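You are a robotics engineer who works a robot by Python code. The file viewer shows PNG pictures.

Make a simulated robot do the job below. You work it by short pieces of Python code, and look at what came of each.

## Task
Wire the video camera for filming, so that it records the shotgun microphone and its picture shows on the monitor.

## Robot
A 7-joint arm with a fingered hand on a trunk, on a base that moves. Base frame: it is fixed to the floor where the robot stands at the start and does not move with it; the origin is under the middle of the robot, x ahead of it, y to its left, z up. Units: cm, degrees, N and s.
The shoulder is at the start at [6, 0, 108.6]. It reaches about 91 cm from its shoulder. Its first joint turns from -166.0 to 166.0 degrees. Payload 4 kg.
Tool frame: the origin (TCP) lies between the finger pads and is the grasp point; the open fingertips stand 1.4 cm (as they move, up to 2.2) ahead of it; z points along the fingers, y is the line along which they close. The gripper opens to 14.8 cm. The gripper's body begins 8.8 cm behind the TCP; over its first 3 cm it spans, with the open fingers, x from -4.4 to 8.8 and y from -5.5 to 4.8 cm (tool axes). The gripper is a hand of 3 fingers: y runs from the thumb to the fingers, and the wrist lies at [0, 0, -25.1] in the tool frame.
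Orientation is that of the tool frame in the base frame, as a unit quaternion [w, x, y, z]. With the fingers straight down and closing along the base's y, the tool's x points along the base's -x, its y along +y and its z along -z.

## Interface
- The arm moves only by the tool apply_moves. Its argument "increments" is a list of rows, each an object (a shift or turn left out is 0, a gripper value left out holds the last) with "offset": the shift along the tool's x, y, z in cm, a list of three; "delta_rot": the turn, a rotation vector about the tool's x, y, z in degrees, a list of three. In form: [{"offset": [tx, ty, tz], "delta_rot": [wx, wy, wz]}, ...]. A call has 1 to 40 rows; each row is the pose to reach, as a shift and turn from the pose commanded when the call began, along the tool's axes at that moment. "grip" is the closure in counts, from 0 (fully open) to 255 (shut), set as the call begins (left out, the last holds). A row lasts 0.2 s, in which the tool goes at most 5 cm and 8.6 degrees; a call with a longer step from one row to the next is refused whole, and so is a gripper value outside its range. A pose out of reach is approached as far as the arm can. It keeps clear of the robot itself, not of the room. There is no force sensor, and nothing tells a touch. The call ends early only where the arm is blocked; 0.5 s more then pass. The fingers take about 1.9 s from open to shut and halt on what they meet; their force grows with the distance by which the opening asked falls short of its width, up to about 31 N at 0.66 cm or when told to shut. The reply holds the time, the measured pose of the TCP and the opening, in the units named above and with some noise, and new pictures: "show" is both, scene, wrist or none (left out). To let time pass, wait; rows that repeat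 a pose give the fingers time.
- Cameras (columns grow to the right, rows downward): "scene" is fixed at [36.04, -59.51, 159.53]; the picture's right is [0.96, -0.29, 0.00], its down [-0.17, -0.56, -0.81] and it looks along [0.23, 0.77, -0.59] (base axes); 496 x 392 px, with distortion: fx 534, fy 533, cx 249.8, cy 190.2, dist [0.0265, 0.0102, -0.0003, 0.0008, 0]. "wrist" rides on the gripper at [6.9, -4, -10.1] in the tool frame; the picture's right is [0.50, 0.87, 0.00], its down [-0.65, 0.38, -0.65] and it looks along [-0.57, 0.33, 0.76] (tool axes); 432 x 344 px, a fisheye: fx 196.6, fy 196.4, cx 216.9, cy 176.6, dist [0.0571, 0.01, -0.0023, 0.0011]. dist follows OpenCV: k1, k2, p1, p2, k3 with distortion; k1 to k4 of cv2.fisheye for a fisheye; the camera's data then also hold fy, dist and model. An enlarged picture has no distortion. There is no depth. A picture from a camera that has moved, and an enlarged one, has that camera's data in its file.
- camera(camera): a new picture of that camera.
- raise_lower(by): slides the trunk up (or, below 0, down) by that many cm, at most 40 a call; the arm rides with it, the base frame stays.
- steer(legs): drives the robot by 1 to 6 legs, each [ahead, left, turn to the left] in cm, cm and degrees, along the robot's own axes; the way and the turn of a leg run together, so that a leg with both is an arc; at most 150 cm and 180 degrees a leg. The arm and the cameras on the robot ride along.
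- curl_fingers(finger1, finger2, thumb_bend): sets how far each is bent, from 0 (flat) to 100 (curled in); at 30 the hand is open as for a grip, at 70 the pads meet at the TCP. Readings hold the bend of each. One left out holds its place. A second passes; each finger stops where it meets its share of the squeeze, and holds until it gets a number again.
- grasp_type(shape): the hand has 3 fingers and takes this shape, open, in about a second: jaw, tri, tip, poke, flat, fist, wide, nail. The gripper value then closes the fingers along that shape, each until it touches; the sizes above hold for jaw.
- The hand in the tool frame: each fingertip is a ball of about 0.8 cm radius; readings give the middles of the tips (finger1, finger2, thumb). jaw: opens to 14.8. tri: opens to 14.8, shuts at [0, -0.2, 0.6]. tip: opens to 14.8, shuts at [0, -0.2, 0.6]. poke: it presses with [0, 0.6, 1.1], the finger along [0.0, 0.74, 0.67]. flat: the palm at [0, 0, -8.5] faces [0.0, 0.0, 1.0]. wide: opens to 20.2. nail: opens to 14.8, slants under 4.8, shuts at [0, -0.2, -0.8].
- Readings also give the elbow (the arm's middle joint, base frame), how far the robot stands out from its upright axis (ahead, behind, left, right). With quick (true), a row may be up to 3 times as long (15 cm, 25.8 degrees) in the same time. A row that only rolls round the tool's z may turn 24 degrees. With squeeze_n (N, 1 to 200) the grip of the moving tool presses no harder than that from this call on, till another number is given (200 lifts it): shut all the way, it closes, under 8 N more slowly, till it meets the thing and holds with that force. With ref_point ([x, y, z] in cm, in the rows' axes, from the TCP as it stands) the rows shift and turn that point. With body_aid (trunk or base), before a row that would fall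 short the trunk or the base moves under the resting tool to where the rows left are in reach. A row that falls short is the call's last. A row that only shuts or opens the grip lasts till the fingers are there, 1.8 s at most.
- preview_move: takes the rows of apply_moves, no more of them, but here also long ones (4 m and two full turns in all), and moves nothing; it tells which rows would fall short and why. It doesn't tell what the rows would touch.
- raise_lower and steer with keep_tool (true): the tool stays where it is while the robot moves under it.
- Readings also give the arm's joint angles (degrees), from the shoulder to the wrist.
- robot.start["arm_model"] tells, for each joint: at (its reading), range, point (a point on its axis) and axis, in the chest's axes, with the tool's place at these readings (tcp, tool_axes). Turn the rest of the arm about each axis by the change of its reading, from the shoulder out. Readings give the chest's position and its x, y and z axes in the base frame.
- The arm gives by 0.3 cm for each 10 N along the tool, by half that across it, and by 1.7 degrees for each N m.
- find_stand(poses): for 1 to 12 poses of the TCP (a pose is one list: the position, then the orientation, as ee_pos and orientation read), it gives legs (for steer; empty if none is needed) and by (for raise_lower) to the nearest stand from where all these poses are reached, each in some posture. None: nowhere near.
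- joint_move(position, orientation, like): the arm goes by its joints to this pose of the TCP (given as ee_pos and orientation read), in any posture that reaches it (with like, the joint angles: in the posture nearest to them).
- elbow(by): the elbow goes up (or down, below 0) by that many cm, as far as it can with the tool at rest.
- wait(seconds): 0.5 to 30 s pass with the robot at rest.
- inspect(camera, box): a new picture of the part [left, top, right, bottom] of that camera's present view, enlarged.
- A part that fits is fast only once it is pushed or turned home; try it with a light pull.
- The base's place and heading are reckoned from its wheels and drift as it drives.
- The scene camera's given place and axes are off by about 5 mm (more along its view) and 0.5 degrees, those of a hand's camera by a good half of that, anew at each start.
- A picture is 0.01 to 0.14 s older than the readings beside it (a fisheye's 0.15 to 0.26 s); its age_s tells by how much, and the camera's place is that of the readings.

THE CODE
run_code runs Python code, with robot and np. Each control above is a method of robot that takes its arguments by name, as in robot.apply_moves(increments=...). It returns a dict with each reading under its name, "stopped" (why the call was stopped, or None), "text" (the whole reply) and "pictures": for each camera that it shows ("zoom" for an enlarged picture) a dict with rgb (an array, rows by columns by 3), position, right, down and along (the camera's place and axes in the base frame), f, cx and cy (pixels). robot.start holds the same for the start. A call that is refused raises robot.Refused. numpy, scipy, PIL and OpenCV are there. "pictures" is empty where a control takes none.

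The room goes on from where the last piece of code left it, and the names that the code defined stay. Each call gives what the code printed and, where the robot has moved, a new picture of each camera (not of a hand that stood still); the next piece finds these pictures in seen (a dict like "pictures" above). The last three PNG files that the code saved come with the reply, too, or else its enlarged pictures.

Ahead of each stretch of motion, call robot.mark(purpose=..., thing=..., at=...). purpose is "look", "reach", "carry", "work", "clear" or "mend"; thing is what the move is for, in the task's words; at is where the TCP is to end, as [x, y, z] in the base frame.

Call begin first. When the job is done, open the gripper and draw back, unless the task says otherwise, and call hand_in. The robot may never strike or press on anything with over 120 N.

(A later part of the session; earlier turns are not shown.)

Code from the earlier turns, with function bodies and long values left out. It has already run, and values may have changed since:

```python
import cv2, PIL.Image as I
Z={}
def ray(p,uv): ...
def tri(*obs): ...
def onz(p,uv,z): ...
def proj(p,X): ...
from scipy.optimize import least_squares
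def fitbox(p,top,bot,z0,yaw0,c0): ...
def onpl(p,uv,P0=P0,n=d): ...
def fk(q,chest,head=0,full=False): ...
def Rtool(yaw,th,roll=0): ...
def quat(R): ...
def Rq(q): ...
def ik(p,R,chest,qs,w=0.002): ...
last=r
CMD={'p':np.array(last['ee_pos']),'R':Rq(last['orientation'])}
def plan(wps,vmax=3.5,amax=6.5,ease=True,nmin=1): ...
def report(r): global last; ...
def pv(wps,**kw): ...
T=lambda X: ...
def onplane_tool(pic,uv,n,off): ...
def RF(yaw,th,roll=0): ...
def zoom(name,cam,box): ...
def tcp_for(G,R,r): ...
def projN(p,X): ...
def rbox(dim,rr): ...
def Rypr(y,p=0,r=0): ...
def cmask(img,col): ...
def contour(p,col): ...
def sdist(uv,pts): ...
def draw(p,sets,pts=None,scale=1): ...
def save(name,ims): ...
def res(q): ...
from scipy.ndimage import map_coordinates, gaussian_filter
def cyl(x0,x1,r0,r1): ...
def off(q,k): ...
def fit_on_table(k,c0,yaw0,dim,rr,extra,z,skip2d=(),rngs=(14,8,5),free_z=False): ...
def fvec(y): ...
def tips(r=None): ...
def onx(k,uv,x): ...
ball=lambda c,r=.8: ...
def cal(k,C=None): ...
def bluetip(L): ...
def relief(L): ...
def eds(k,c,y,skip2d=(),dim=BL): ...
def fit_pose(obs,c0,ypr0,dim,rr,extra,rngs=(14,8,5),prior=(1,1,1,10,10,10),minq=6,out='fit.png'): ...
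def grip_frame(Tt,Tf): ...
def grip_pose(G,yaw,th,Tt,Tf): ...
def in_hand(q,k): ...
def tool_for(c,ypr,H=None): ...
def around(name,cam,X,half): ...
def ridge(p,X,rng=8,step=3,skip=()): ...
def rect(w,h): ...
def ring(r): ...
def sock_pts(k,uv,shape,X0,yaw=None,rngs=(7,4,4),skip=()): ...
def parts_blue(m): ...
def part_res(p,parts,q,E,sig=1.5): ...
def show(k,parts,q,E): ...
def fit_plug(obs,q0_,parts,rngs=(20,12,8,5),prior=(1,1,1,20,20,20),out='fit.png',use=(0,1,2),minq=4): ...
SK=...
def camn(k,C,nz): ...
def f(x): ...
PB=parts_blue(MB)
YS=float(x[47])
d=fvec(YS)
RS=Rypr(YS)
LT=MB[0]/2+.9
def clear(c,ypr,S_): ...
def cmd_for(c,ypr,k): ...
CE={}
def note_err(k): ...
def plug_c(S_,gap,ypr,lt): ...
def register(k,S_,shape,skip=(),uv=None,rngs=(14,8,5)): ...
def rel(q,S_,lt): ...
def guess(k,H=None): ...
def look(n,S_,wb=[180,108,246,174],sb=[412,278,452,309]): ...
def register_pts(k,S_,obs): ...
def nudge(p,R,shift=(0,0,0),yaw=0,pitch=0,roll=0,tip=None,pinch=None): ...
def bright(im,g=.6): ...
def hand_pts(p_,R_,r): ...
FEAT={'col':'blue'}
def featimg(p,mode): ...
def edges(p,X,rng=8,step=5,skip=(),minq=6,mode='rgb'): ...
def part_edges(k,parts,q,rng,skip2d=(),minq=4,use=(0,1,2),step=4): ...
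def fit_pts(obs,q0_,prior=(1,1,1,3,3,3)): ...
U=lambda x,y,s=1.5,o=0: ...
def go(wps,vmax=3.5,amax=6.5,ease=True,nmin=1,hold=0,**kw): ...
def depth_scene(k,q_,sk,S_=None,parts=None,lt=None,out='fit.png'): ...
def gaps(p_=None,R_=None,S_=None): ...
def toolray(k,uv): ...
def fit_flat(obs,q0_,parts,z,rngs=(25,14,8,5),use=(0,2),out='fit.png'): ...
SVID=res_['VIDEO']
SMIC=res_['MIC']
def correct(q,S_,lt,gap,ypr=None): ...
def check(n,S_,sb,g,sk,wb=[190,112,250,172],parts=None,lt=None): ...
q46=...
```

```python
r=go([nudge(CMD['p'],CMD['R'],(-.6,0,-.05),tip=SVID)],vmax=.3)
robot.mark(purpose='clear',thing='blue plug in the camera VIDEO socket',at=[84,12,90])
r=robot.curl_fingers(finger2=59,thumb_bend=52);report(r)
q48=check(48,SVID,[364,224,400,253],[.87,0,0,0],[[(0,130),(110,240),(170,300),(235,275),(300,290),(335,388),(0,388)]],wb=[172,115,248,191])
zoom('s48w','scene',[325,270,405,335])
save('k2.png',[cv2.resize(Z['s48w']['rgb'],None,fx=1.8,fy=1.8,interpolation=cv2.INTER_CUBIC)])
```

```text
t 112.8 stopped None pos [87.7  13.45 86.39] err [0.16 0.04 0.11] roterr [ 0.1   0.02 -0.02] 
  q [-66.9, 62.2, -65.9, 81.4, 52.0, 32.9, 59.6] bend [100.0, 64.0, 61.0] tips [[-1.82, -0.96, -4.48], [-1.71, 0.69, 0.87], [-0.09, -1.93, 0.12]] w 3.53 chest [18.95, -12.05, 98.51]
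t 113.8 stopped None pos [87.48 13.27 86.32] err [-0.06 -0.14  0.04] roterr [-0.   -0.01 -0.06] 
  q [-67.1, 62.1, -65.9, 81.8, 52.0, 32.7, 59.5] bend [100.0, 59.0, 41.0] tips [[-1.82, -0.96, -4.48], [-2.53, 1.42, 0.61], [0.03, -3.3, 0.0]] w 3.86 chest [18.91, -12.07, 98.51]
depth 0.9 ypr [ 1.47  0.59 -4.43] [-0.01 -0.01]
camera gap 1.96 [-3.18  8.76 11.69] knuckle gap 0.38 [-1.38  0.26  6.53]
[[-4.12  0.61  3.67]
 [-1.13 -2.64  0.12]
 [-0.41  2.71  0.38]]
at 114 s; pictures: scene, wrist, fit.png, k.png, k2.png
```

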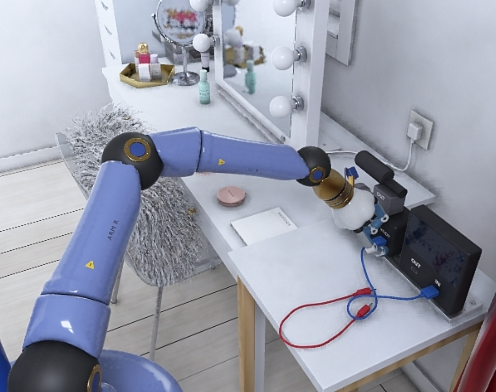

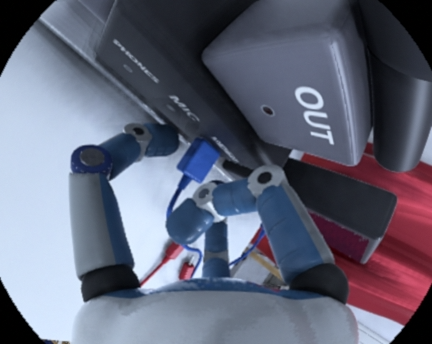

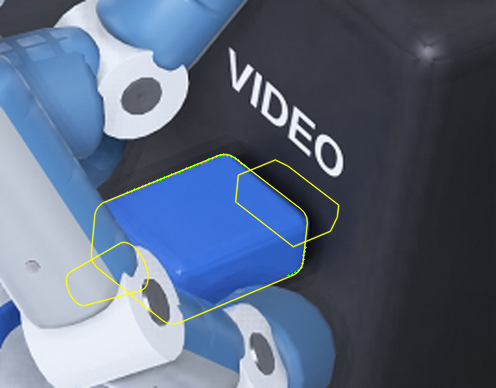

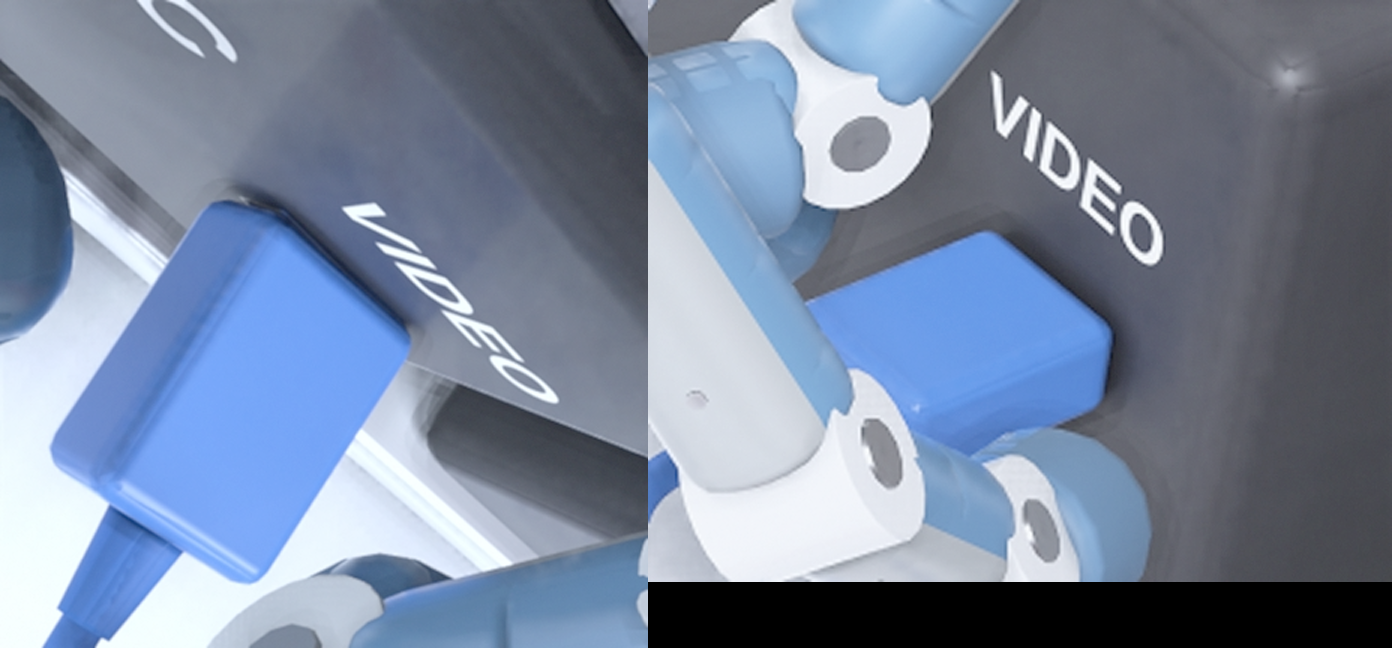

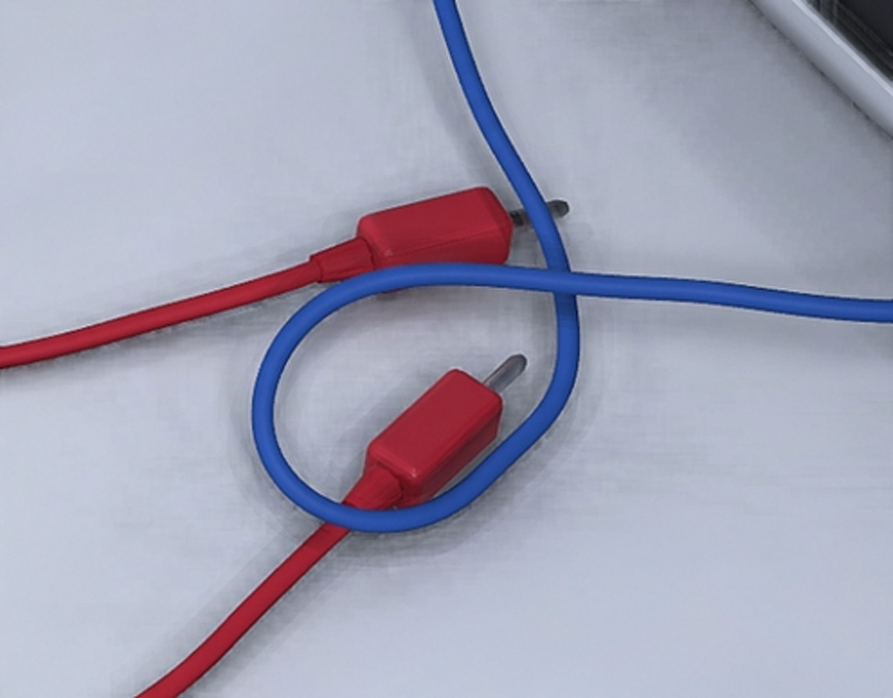

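```python
FEAT['col']='red'
def parts_red(m):
    L,W,H,rr,lp,rp,lr,r0,r1=m
    pin=np.vstack([cyl(L/2-.05,L/2+lp-.17,rp,rp),cyl(L/2+lp-.05,L/2+lp,rp*.7,rp*.35)])
    return [rbox([L,W,H],rr),pin,cyl(-L/2+.05,-L/2-lr,r0,r1)]
MR=np.array([2.7,1.15,1.15,.24,1.4,.175,1.0,.38,.27]);PR=parts_red(MR);RO=[];ims=[]
for k,q_ in [('pD',[81.0,-5.5,80.55,-2,0,0]),('v1D',[81.0,-5.5,80.55,-2,0,0]),('v2C',[81.55,4.5,80.55,-2,0,0])]:
    q_,Es=fit_plug([(k,[])],q_,PR,rngs=(30,20,12,8,5),prior=(1,1,.5,20,.1,.1),out=None,use=(0,2));print(k,q_);Es=part_edges(k,PR,q_,5,[],3);RO.append((k,q_,Es));ims.append(show(k,PR,q_,Es))
def f(x):
    m=x[:9].copy();m[2]=m[1];P=parts_red(m);out=[]
    for i,(k,q_,E) in enumerate(RO):
        y=x[9+4*i:13+4*i];out+=part_res(cal(k),P,np.array([y[0],y[1],y[2],y[3],0,0]),E)+[[(y[2]-79.97-m[1]/2)/.02]]
    return np.concatenate(out+[(x[:9]-MR)/.2])
x=least_squares(f,np.r_[MR,np.concatenate([q_[:4] for _,q_,_ in RO])],loss='soft_l1',x_scale=.1).x;print(x)
MR=x[:9].copy();MR[2]=MR[1];PR=parts_red(MR)
save('k.png',[show(k,PR,np.r_[x[9+4*i:13+4*i],0,0],E) for i,(k,q_,E) in enumerate(RO)])
```

```text
pD [79.8  -6.95 82.59 -3.37  0.02  0.  ]
v1D [80.18 -5.8  81.29 -3.46  0.   -0.  ]
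v2C [81.18  4.34 81.12 -2.95 -0.    4.11]
[ 2.75  1.14  1.15  0.18  1.42  0.14  1.    0.39  0.28 80.96 -5.54 80.54
 -3.12 80.82 -5.6  80.55 -3.53 81.51  4.38 80.53 -2.86]
at 114 s; pictures: k.png
```

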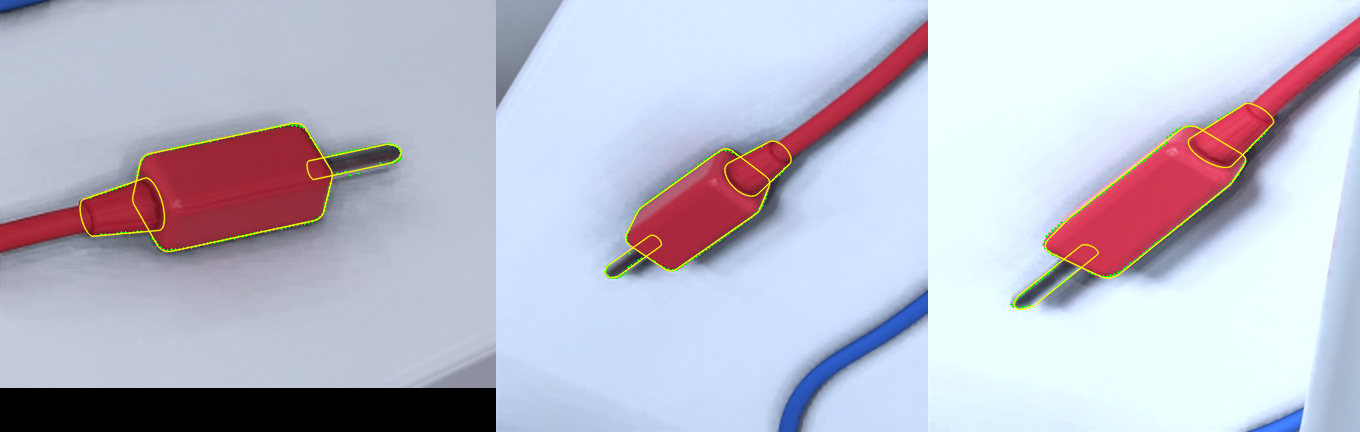

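```python
MR[5]=.16;PR=parts_red(MR);LTR=MR[0]/2+MR[4];ZR=80.54
SKb=[[(170,150),(330,135),(330,175),(170,185)]]
qC=fit_flat([('s48w',SKb)],[*onz(cal('s48w'),(242,127),ZR),0,0,0],PR,ZR,rngs=(12,8,5),out='fit0.png');print(qC)
qD=fit_flat([('s48w',[[(170,275),(310,230),(310,300),(170,305)]])],[*onz(cal('s48w'),(242,243),ZR),32,0,0],PR,ZR,rngs=(12,8,5));print(qD)
TCR=(np.array([0,-2.95,0.0]),np.array([-0.15,0.1,0.4]))
pg,Rg=grip_pose(np.r_[(qC[:3]-0.65*fvec(qC[3]))[:2],80.92],qC[3],35,*TCR)
robot.mark(purpose='reach',thing='red audio cable, first plug',at=[float(v) for v in pg])
wps=[(CMD['p']+RS@[-1.5,0,3],CMD['R']),(pg+[1.5,3,8.5],Rg),(pg+[0,0,5.5],Rg)]
pv(wps+[(pg,Rg)]);print(pg)
```

```text
[80.07  4.94 80.54  0.66  0.    0.  ]
[77.79  0.54 80.54 27.29  0.    0.  ]
11 every row is in reach
fingertips at the last pose, as now bent (base frame): [[75.4, 4.9, 83.9], [77.7, 1.9, 79.7], [79.5, 6.7, 81.0]]
[79.34  3.55 81.32]
at 114 s; pictures: scene, wrist, fit0.png, fit.png
```

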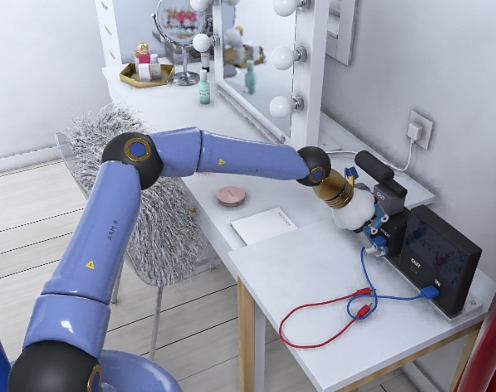

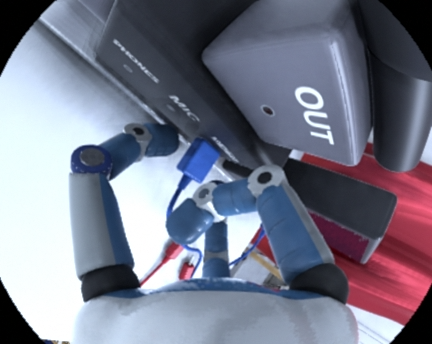

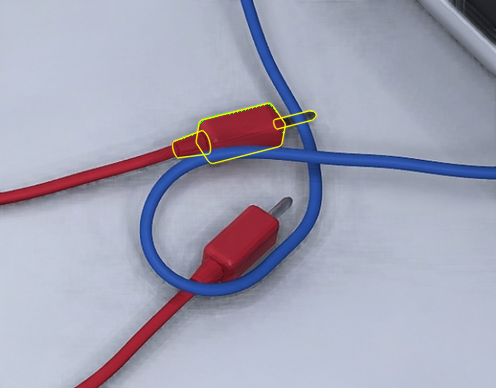

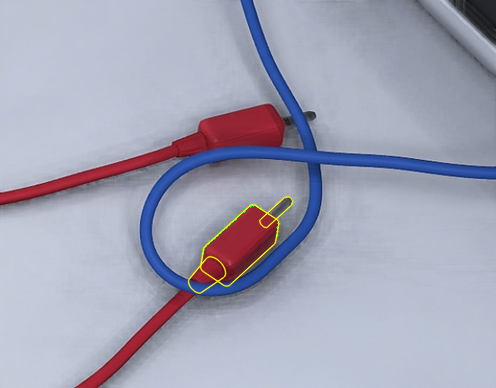

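```python
r=go(wps,vmax=3)
r=robot.curl_fingers(finger2=73,thumb_bend=54);report(r)
zoom('v49w','wrist',[90,70,290,300]);zoom('s49w','scene',[325,240,415,335])
```

```text
t 116.3 stopped None pos [79.32  3.45 86.92] err [-0.02 -0.1   0.1 ] roterr [ 0.02 -0.11  0.22] 
  q [-74.8, 50.7, -71.7, 107.0, 60.3, 29.7, 66.9] bend [100.0, 59.0, 42.0] tips [[-1.82, -0.96, -4.48], [-2.53, 1.42, 0.61], [-0.03, -3.19, 0.02]] w 3.82 chest [18.9, -12.08, 98.48]
t 117.1 stopped None pos [79.35  3.47 86.93] err [ 0.01 -0.08  0.11] roterr [ 0.05 -0.11  0.11] 
  q [-74.8, 50.8, -71.7, 106.9, 60.2, 29.9, 67.1] bend [100.0, 72.0, 55.0] tips [[-1.82, -0.96, -4.48], [-0.31, 0.22, 0.29], [0.01, -2.75, -0.1]] w 3.61 chest [18.91, -12.07, 98.48]
at 117 s; pictures: scene, wrist, 284_zoom.png, 285_zoom.png
```

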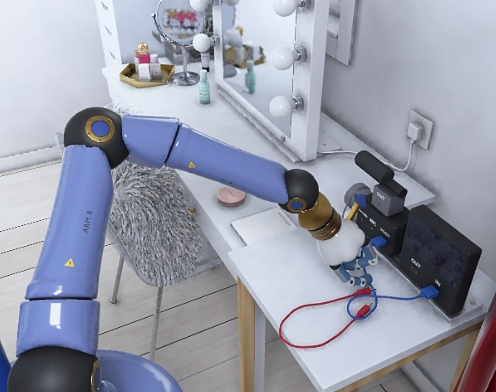

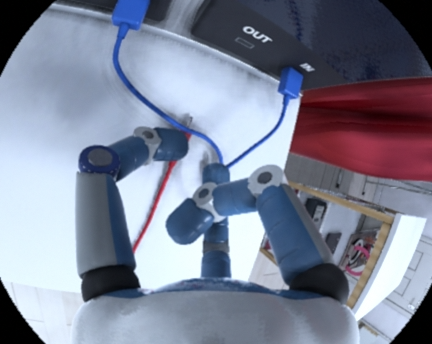

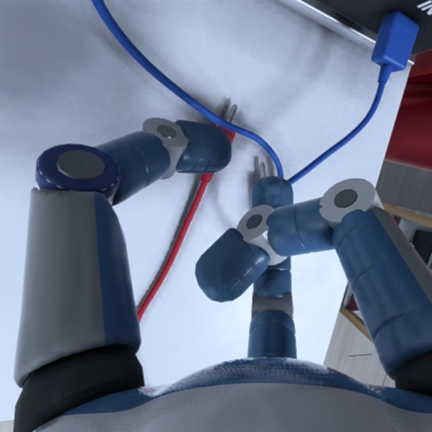

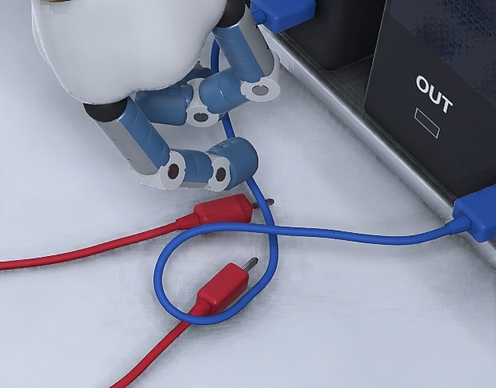

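```python
def cable_pts(k,col='blue'):
    im=Z[k]['rgb'].astype(float);R_,G_,B_=im[...,0],im[...,1],im[...,2]
    m=((B_-G_)/(B_+8)>0.36)&((B_-R_)/(B_+8)>0.5)&(B_>70) if col=='blue' else ((R_-G_)/(R_+8)>.4)&(R_>70)
    return cv2.distanceTransform((~m).astype(np.uint8),cv2.DIST_L2,5)
DW=cable_pts('v49w')
for nm,us in [('VIDEO strand',[(215,50),(219,100),(235,150),(254,186),(266,212),(274,240),(270,272)]),('IN strand',[(430,236),(380,240),(330,234),(290,230),(260,228)])]:
    for u in us:
        o,dd=ray(cal('s49w'),u);zs=np.arange(80,86,.05);X=o+dd*((zs-o[2])/dd[2])[:,None];uv=projN(cal('v49w'),X)
        ok=(uv[:,0]>0)&(uv[:,0]<431)&(uv[:,1]>0)&(uv[:,1]<431);v=np.full(len(zs),99.);v[ok]=map_coordinates(DW,[uv[ok,1],uv[ok,0]],order=1)
        hit=X[v<.5];print(nm,u,(hit[0],hit[-1]) if len(hit) else None)
for u in [(225,227),(190,235),(165,258),(160,290),(180,314),(215,318),(250,297)]: print(u,[onz(cal('s49w'),u,z)[:2] for z in(80.3,81.3,82.3)])
```

```text
VIDEO strand (215, 50) (array([83.  , 12.38, 84.  ]), array([81.78, 10.51, 85.95]))
VIDEO strand (219, 100) (array([83.91, 12.67, 80.  ]), array([81.2 ,  8.56, 84.5 ]))
VIDEO strand (235, 150) (array([81.58,  7.04, 82.4 ]), array([80.91,  6.04, 83.55]))
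VIDEO strand (254, 186) (array([81.35,  4.61, 82.35]), array([79.59,  2.1 , 85.35]))
VIDEO strand (266, 212) (array([81.56,  3.56, 81.55]), array([79.72,  0.99, 84.7 ]))
VIDEO strand (274, 240) (array([81.66,  2.65, 80.5 ]), array([79.9 ,  0.24, 83.55]))
VIDEO strand (270, 272) (array([80.31,  0.62, 80.85]), array([79.63, -0.31, 82.05]))
IN strand (430, 236) (array([86.47, -2.23, 84.25]), array([86.33, -2.39, 84.45]))
IN strand (380, 240) (array([84.15, -1.77, 84.25]), array([84.05, -1.88, 84.4 ]))
IN strand (330, 234) (array([82.23, -0.64, 84.1 ]), array([82.11, -0.79, 84.3 ]))
IN strand (290, 230) (array([80.68,  0.26, 83.95]), array([80.56,  0.1 , 84.15]))
IN strand (260, 228) (array([81.68,  3.96, 80.  ]), array([79.7 ,  1.18, 83.45]))
(225, 227) [array([79.91,  4.28]), array([79.36,  3.47]), array([78.8 ,  2.66])]
(190, 235) [array([78.05,  4.32]), array([77.52,  3.51]), array([76.99,  2.69])]
(165, 258) [array([76.24,  3.33]), array([75.73,  2.54]), array([75.23,  1.74])]
(160, 290) [array([75.13,  1.58]), array([74.64,  0.81]), array([74.15,  0.03])]
(180, 314) [array([75.38, -0.02]), array([74.88, -0.78]), array([74.39, -1.53])]
(215, 318) [array([76.83, -0.73]), array([76.31, -1.47]), array([75.8 , -2.22])]
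(250, 297) [array([78.98, -0.07]), array([78.44, -0.82]), array([77.9 , -1.58])]
at 117 s; pictures: none, as the robot has not moved
```

```python
r=robot.curl_fingers(thumb_bend=52.3);report(r)
TCR=(np.array(last['fingertips'][2]),np.array(last['fingertips'][1]));print(np.linalg.norm(TCR[0]-TCR[1]))
pg,Rg=grip_pose(np.r_[(qC[:3]-0.65*fvec(qC[3]))[:2],80.92],qC[3],35,*TCR);ERR=np.array([0.02,-.1,.1])
r=go([(pg-ERR+[0,0,1.3],Rg)],vmax=1.6,hold=2)
zoom('v50p','wrist',[160,105,255,200]);zoom('s50p','scene',[342,272,390,312])
print((tips()-qC[:3])@Rypr(qC[3]))
```

```text
t 118.0 stopped None pos [79.35  3.47 86.93] err [ 0.01 -0.08  0.11] roterr [ 0.05 -0.11  0.11] 
  q [-74.8, 50.8, -71.7, 106.9, 60.2, 29.9, 67.1] bend [100.0, 73.0, 42.0] tips [[-1.82, -0.96, -4.48], [-0.2, 0.1, 0.27], [-0.01, -3.18, 0.01]] w 3.85 chest [18.91, -12.07, 98.48]
3.2957700162481
t 119.5 stopped None pos [79.51  3.41 82.49] err [ 0.08 -0.11  0.05] roterr [-0.37 -0.2  -0.12] 
  q [-68.5, 48.7, -61.2, 109.7, 70.0, 21.5, 54.9] bend [100.0, 73.0, 42.0] tips [[-1.82, -0.96, -4.48], [-0.2, 0.1, 0.27], [-0.01, -3.18, 0.01]] w 3.85 chest [18.91, -12.07, 98.46]
[[-4.64 -0.3   4.46]
 [-0.59 -1.66  1.63]
 [-0.58  1.64  1.61]]
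at 120 s; pictures: scene, wrist, 289_zoom.png, 290_zoom.png
```

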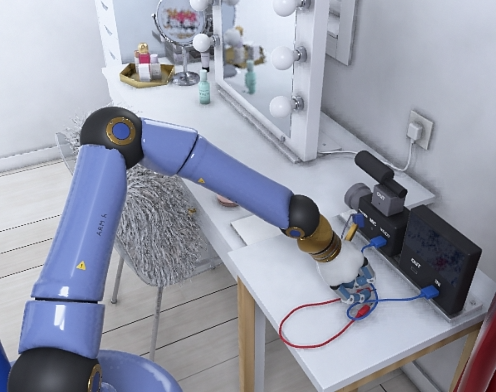

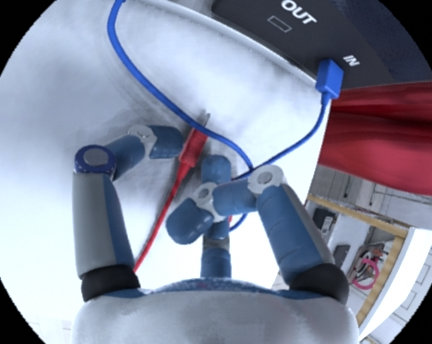

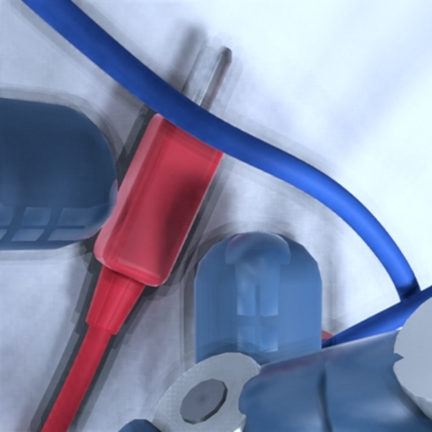

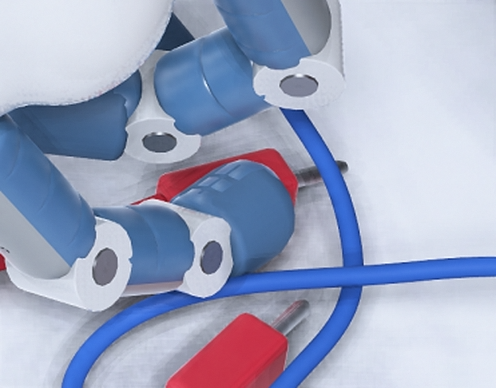

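```python
SK['v50p']=[[(0,90),(90,105),(122,160),(118,215),(80,255),(0,255)],[(120,70),(240,130),(235,165),(120,110)]]
q50=fit_flat([('v50p',SK['v50p'])],qC,PR,ZR,rngs=(14,8,5),out='fit0.png');Rq_=Rypr(q50[3]);tp=(tips()-q50[:3])@Rq_;print(q50,tp)
m=tp[1:].mean(0);dl=np.array([-0.68-m[0],0.05-m[1],0]);print(dl)
p1=CMD['p']+Rq_@dl
r=go([(p1+[0,0,1.1-m[2]],Rg),(p1+[0,0,.30-m[2]],Rg)],vmax=.5,hold=1);print((tips()-q50[:3])@Rq_)
zoom('v51p','wrist',[160,105,255,200])
r=robot.curl_fingers(thumb_bend=63);report(r);print((tips()-q50[:3])@Rq_)
zoom('v52p','wrist',[170,105,265,200])
save('k.png',[cv2.resize(Z[k]['rgb'],None,fx=1.3,fy=1.3,interpolation=cv2.INTER_CUBIC) for k in ['v51p','v52p']])
```

```text
[79.89  4.76 80.54  0.19  0.    0.  ] [[-4.46 -0.16  4.46]
 [-0.39 -1.49  1.63]
 [-0.41  1.81  1.61]]
[-0.28 -0.11  0.  ]
t 121.1 stopped None pos [79.17  3.23 81.22] err [ 0.02 -0.18  0.09] roterr [-0.15 -0.19 -0.06] 
  q [-66.8, 48.3, -58.0, 110.6, 72.7, 18.8, 52.0] bend [100.0, 74.0, 53.0] tips [[-1.82, -0.96, -4.48], [-0.06, 0.12, 0.22], [0.01, -3.09, -0.28]] w 3.6 chest [18.81, -12.06, 98.52]
[[-4.8  -0.35  3.19]
 [-0.65 -1.67  0.48]
 [-0.9   1.56  0.6 ]]
t 122.3 stopped None pos [79.16  3.2  81.23] err [ 0.01 -0.21  0.1 ] roterr [-0.29 -0.19  0.02] 
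  q [-66.9, 48.4, -58.1, 110.6, 72.6, 18.9, 52.1] bend [100.0, 72.0, 64.0] tips [[-1.82, -0.96, -4.48], [-0.11, 0.86, 0.21], [-0.03, -1.41, -0.1]] w 3.26 chest [18.81, -12.07, 98.52]
[[-4.81 -0.38  3.2 ]
 [-0.69 -2.44  0.54]
 [-0.83 -0.15  0.61]]
at 122 s; pictures: scene, wrist, fit0.png, k.png
```

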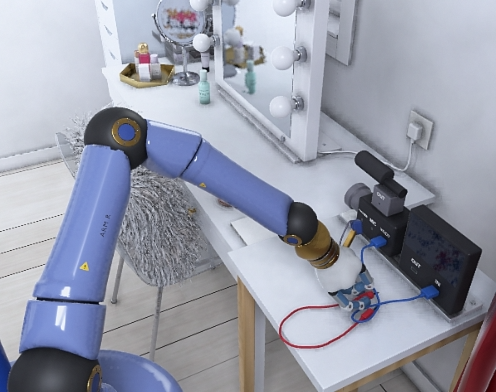

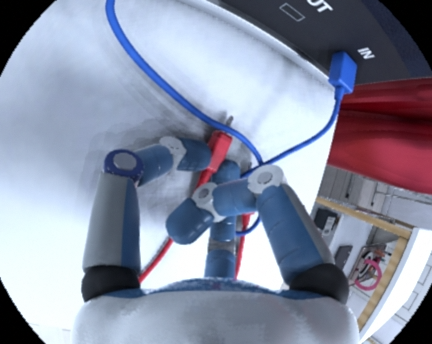

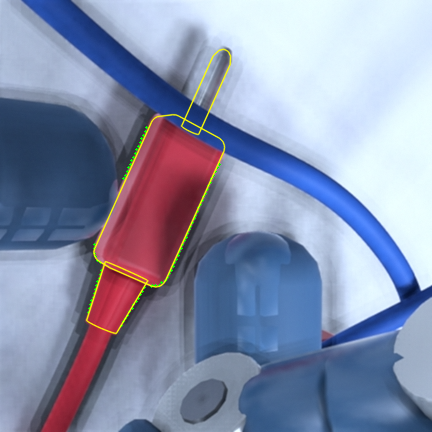

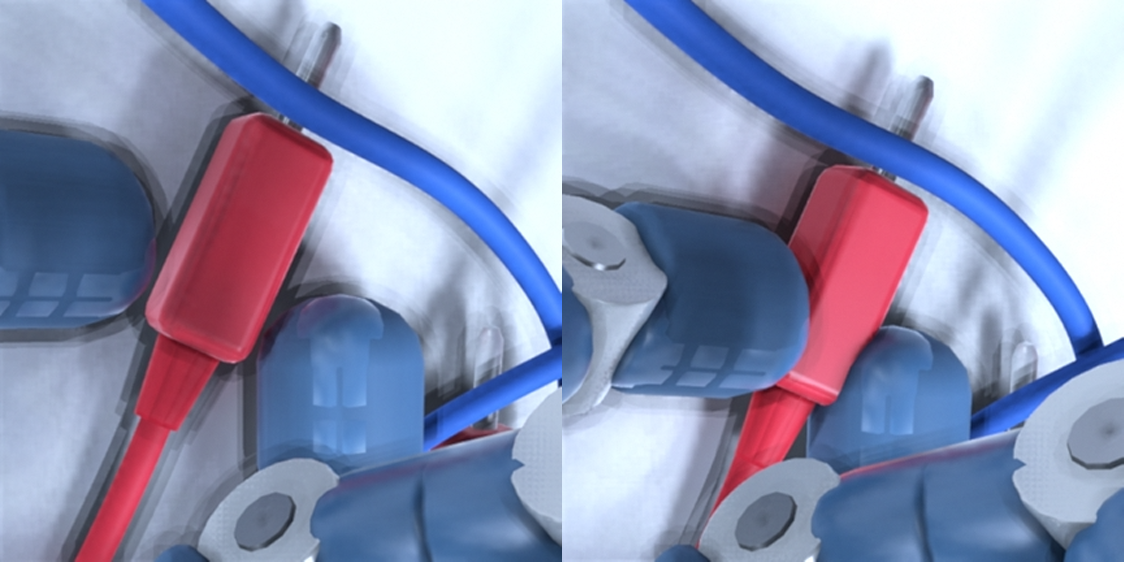

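```python
robot.mark(purpose='carry',thing='red audio cable, first plug, to the camera MIC socket',at=[83.5,15.5,85.6])
p0=CMD['p'].copy()
r=go([(p0+[-.7,0,.35],Rg),(p0+[-2.2,.3,.8],Rg),(p0+[-2.8,1.2,2.5],Rg)],vmax=1.2,hold=2)
zoom('v53p','wrist',[180,110,265,195]);zoom('s53p','scene',[325,265,385,313])
save('k.png',[cv2.resize(Z[k]['rgb'],None,fx=1.3,fy=1.3,interpolation=cv2.INTER_CUBIC) for k in ['v53p','s53p']])
```

```text
t 124.1 stopped None pos [76.38  4.53 83.85] err [ 0.03 -0.08  0.22] roterr [-0.18 -0.19  0.05] 
  q [-75.6, 46.3, -64.8, 114.4, 67.3, 21.0, 58.7] bend [100.0, 72.0, 63.0] tips [[-1.82, -0.96, -4.48], [-0.18, 0.73, 0.16], [-0.02, -1.51, -0.04]] w 3.26 chest [18.81, -12.06, 98.53]
at 124 s; pictures: scene, wrist, k.png
```

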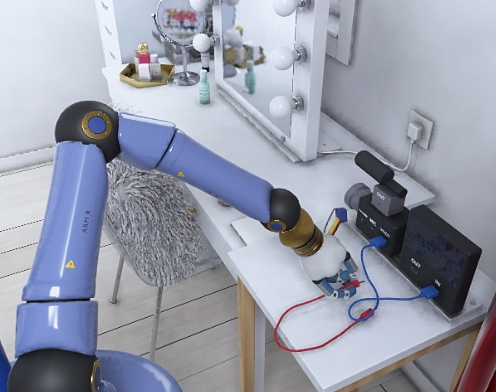

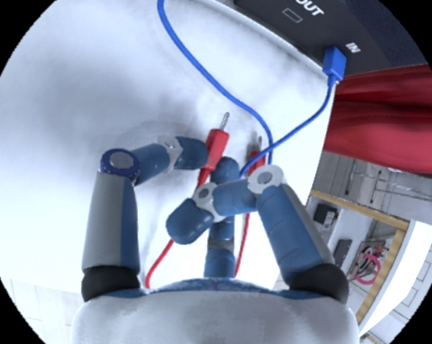

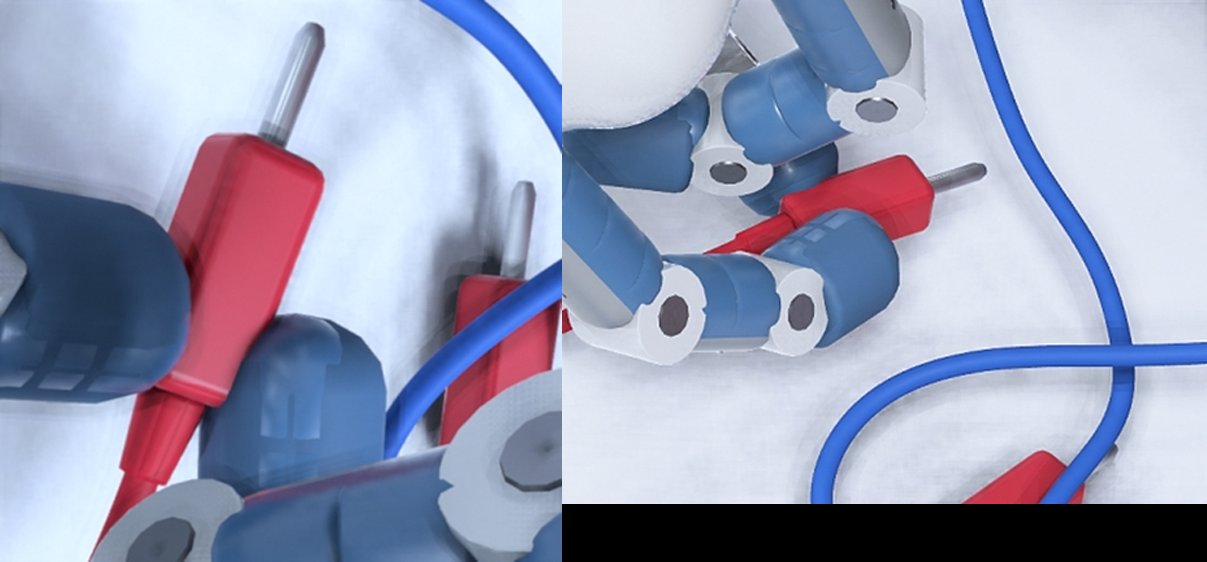

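```python
def tri_plug(kw,ks,tipw,tips_,rearw,rears,lt,lrear):
    a,e1=tri((cal(kw),tipw),(cal(ks),tips_));b,e2=tri((cal(kw),rearw),(cal(ks),rears));v=(a-b)/np.linalg.norm(a-b)
    print('tip',a,e1,'rear',b,e2,'len',np.linalg.norm(a-b));return np.r_[a-v*lt,np.degrees(np.arctan2(v[1],v[0])),np.degrees(np.arcsin(v[2]))]
g=tri_plug('v53p','s53p',U(316,23,1.3),U(986,168,1.3,562),U(141,478,1.3),U(738,243,1.3,562),LTR,2.375)
SK['v53p']=[[(0,130),(110,150),(150,200),(148,270),(110,310),(0,315)],[(60,400),(110,360),(190,370),(190,432),(60,432)]];SK['s53p']=[[(60,200),(160,190),(210,155),(245,165),(265,220),(200,280),(60,280)]]
q53,Es=fit_plug([(k,SK[k]) for k in('v53p','s53p')],np.r_[g,12],PR,rngs=(14,10,7,5),prior=(1,1,1,20,20,20));print(q53,(tips()-q53[:3])@Rypr(*q53[3:]))
HOLD=in_hand(q53,'v53p')
for ro in (q53[5],0): print('roll',ro);clear(SMIC-d*1.375,(YS,0,ro),SMIC)
```

```text
tip [80.02  5.28 83.34] [0.07, 0.07] rear [74.8   4.93 83.34] [0.03, 0.03] len 5.227579702458938
[77.18  5.07 83.24  4.65  2.24  4.79] [[-4.68  1.29  3.22]
 [-0.92 -1.17  0.59]
 [-0.76  1.07  0.43]]
roll 4.792766541998865
  knuckle [-2.2  -1.51  5.64] gap 1.2
  finger base [-4.56 -1.12  9.98] gap 3.36
  camera [-1.45  5.   13.01] gap 0.05
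  body [-7.81  0.79  9.42] gap 2.61
  f2 [-2.3  -1.22  0.49] gap 1.3
  thumb [-2.13  1.03  0.51] gap 1.13
roll 0
  knuckle [-2.2  -1.04  5.74] gap 1.2
  finger base [-4.56 -0.28 10.04] gap 3.36
  camera [-1.45  6.07 12.54] gap 0.05
  body [-7.81  1.58  9.33] gap 2.61
  f2 [-2.3  -1.17  0.59] gap 1.3
  thumb [-2.13  1.07  0.43] gap 1.13
at 124 s; pictures: fit.png
```

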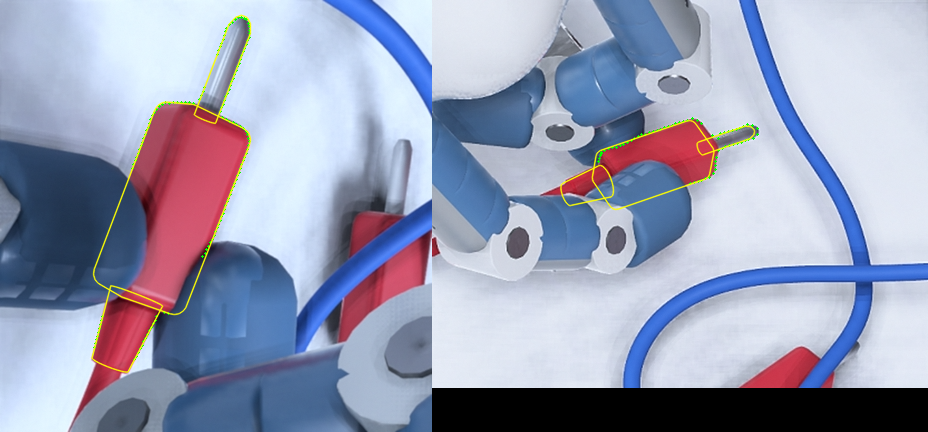

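```python
CE['v53p']=(np.array([.1,-.1,.1]),np.eye(3))
ypr=(YS,0,-10)
wps=[tool_for((77.5,10,86),(7,0,0)),tool_for((80,15.5,86.2),(YS,0,-7)),cmd_for(plug_c(SMIC,1.2,ypr,LTR),ypr,'v53p')]
pv(wps,vmax=2.5)
r=go(wps,vmax=2.5,hold=3)
look(54,SMIC,[190,95,275,180],[345,212,390,248])
```

```text
9 every row is in reach
fingertips at the last pose, as now bent (base frame): [[79.1, 18.1, 87.7], [83.4, 15.9, 85.6], [83.1, 18.0, 85.1]]
t 126.6 stopped None pos [83.37 16.59 85.65] err [ 0.2  -0.1   0.17] roterr [ 0.05  0.03 -0.35] 
  q [-75.0, 71.0, -76.0, 77.0, 47.4, 46.9, 89.4] bend [100.0, 72.0, 63.0] tips [[-1.82, -0.96, -4.48], [-0.02, 0.64, 0.19], [-0.02, -1.51, -0.04]] w 3.26 chest [18.81, -12.06, 98.53]
at 127 s; pictures: scene, wrist, k.png
```

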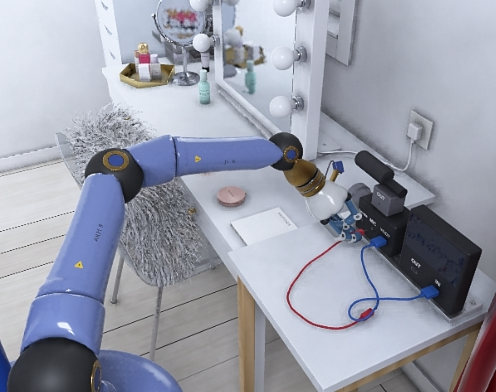

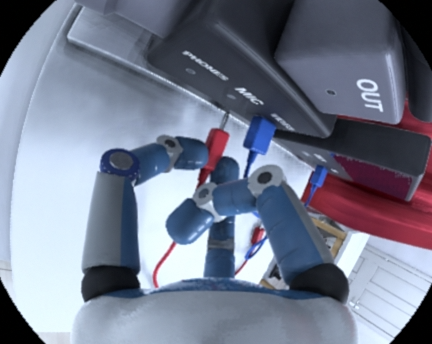

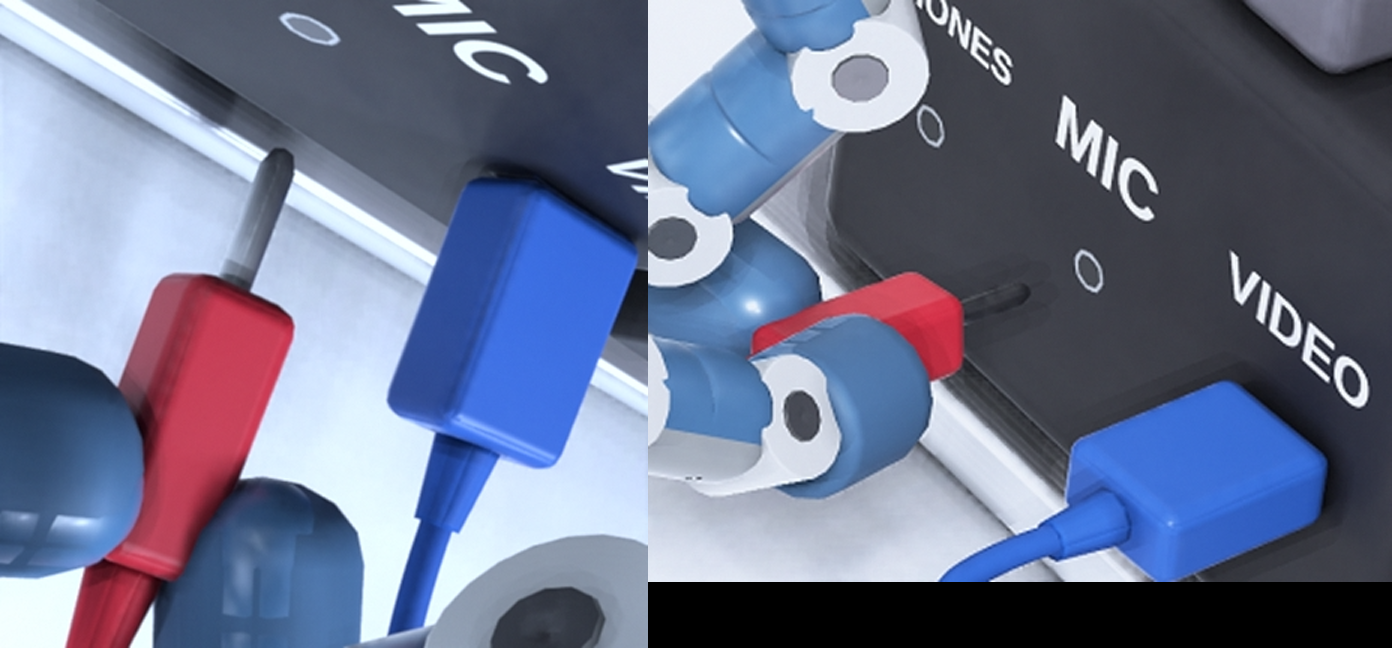

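```python
register_pts('v54p',SMIC,[((0,0),U(309.5,28.5))]);register_pts('s54p',SMIC,[((0,0),U(1088.5,271,o=648))])
SK['v54p']=[[(0,220),(75,240),(102,290),(98,350),(60,390),(0,390)]];SK['s54p']=[[(0,225),(70,232),(130,205),(175,215),(195,265),(150,340),(0,340)]]
g=guess('v54p');rel(g,SMIC,LTR)
q54,Es=fit_plug([('v54pr',SK['v54p']),('s54pr',SK['s54p'])],g,PR,rngs=(20,14,10,7,5),minq=3);t=rel(q54,SMIC,LTR)
a,e=tri((cal('v54pr'),U(283,150)),(cal('s54pr'),U(1030,290,o=648)));print('tip by hand',RS.T@(a-SMIC),e)
print((tips()-q54[:3])@Rypr(*q54[3:]))
```

```text
v54p shift [ 0.06  0.05 -0.  ] 0.0
s54p shift [-0.02 -0.   -0.02] 0.0
tip rel. socket (in, left, up) [-1.1  -0.04  0.07] yaw -0.3 pitch -0.0 roll -9.9
tip rel. socket (in, left, up) [-1.15 -0.11  0.19] yaw -0.6 pitch -0.6 roll -9.0
tip by hand [-1.12 -0.12  0.17] [0.03, 0.03]
[[-4.66  1.41  3.01]
 [-0.72 -0.99  0.51]
 [-0.71  1.16  0.26]]
at 127 s; pictures: fit.png
```

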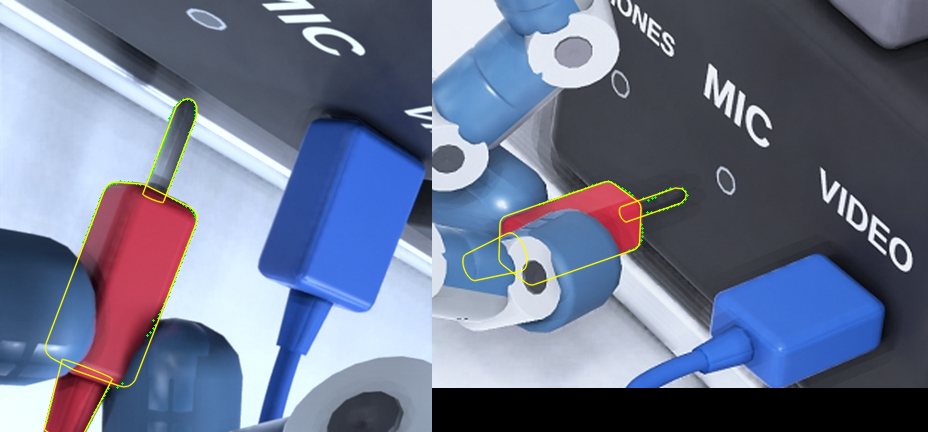

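```python
HOLD=in_hand(q54,'v54p')
tg=correct(q54,SMIC,LTR,.15,(YS,0,q54[5]))
robot.mark(purpose='work',thing='red plug into the camera MIC socket',at=[float(v) for v in tg[0]+d*1.8])
r=go([tg],vmax=.35,hold=2)
look(55,SMIC,[208,95,244,131],[364,221,382,235])
save('k.png',[cv2.resize(bright(Z[k]['rgb']),None,fx=1.5,fy=1.5,interpolation=cv2.INTER_CUBIC) for k in ['v55p','s55p']])
```

```text
t 128.1 stopped None pos [84.23 16.83 85.29] err [ 0.09 -0.1   0.04] roterr [ 0.1   0.13 -0.05] 
  q [-73.8, 72.3, -76.6, 75.4, 49.7, 46.7, 88.0] bend [100.0, 72.0, 63.0] tips [[-1.82, -0.96, -4.48], [-0.02, 0.64, 0.19], [-0.02, -1.51, -0.04]] w 3.26 chest [18.81, -12.06, 98.5]
at 128 s; pictures: scene, wrist, k.png
```

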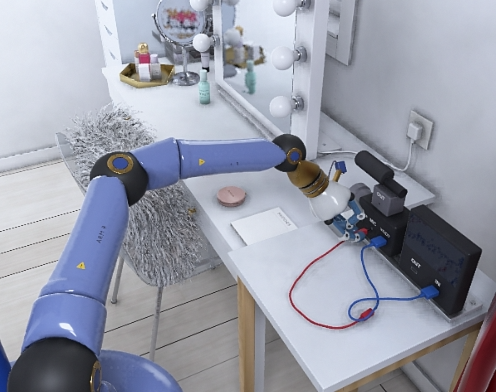

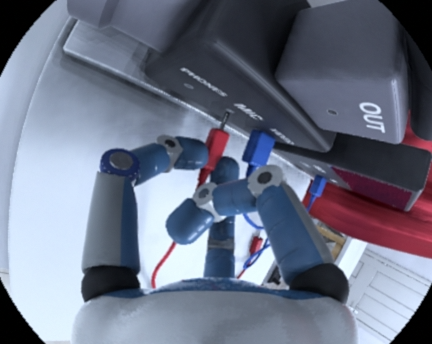

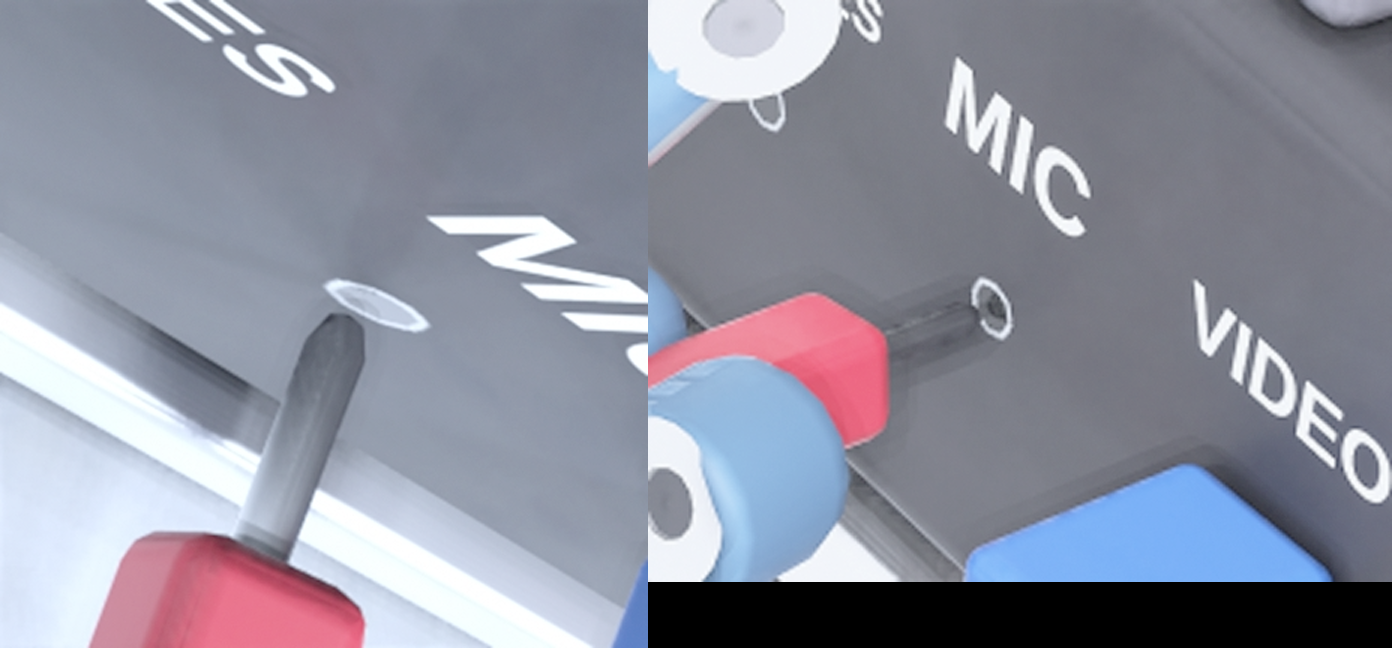

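```python
register_pts('v55p',SMIC,[((0,0),U(377,305.5))]);register_pts('s55p',SMIC,[((0,0),U(992.5,309,o=648))])
a,e=tri((cal('v55pr'),U(345,319)),(cal('s55pr'),U(972,312,o=648)));print('tip by hand',RS.T@(a-SMIC),e)
g=np.r_[a-d*LTR,YS,0,q54[5]]
q55,Es=fit_plug([('v55pr',[]),('s55pr',[[(0,230),(100,232),(140,290),(130,388),(0,388)]])],g,PR,rngs=(10,7,5),minq=2,prior=(1,1,1,.7,.7,3),use=(0,1));t=rel(q55,SMIC,LTR)
```

```text
v55p shift [ 0.02 -0.02  0.02] 0.0
s55p shift [-0.03  0.01 -0.01] 0.0
tip by hand [-0.14  0.12 -0.07] [0.0, 0.0]
tip rel. socket (in, left, up) [-0.09  0.09 -0.09] yaw 0.5 pitch -0.2 roll -11.0
at 128 s; pictures: fit.png
```

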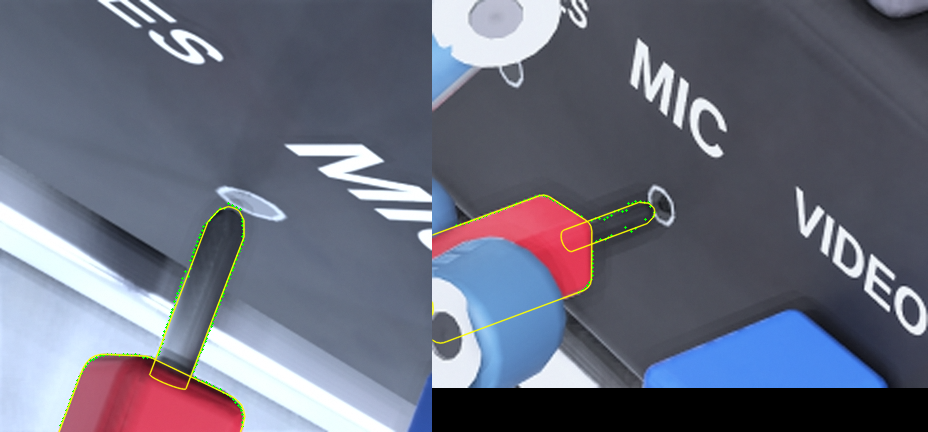

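```python
a=nudge(CMD['p'],CMD['R'],(.06,-.1,.08),tip=SMIC)
r=go([a,(a[0]+d*.75,a[1])],vmax=.18,hold=2)
look(56,SMIC,[195,100,260,165],[358,216,388,240])
save('k.png',[cv2.resize(bright(Z[k]['rgb']),None,fx=1.5,fy=1.5,interpolation=cv2.INTER_CUBIC) for k in ['v56p','s56p']])
```

```text
t 130.0 stopped None pos [84.86 16.8  85.56] err [-0.09 -0.17  0.23] roterr [-0.05  0.24  0.01] 
  q [-72.4, 72.5, -76.5, 73.3, 49.4, 47.5, 88.3] bend [100.0, 72.0, 63.0] tips [[-1.82, -0.96, -4.48], [-0.02, 0.64, 0.19], [-0.02, -1.51, -0.04]] w 3.25 chest [18.77, -12.06, 98.5]
at 130 s; pictures: scene, wrist, k.png
```

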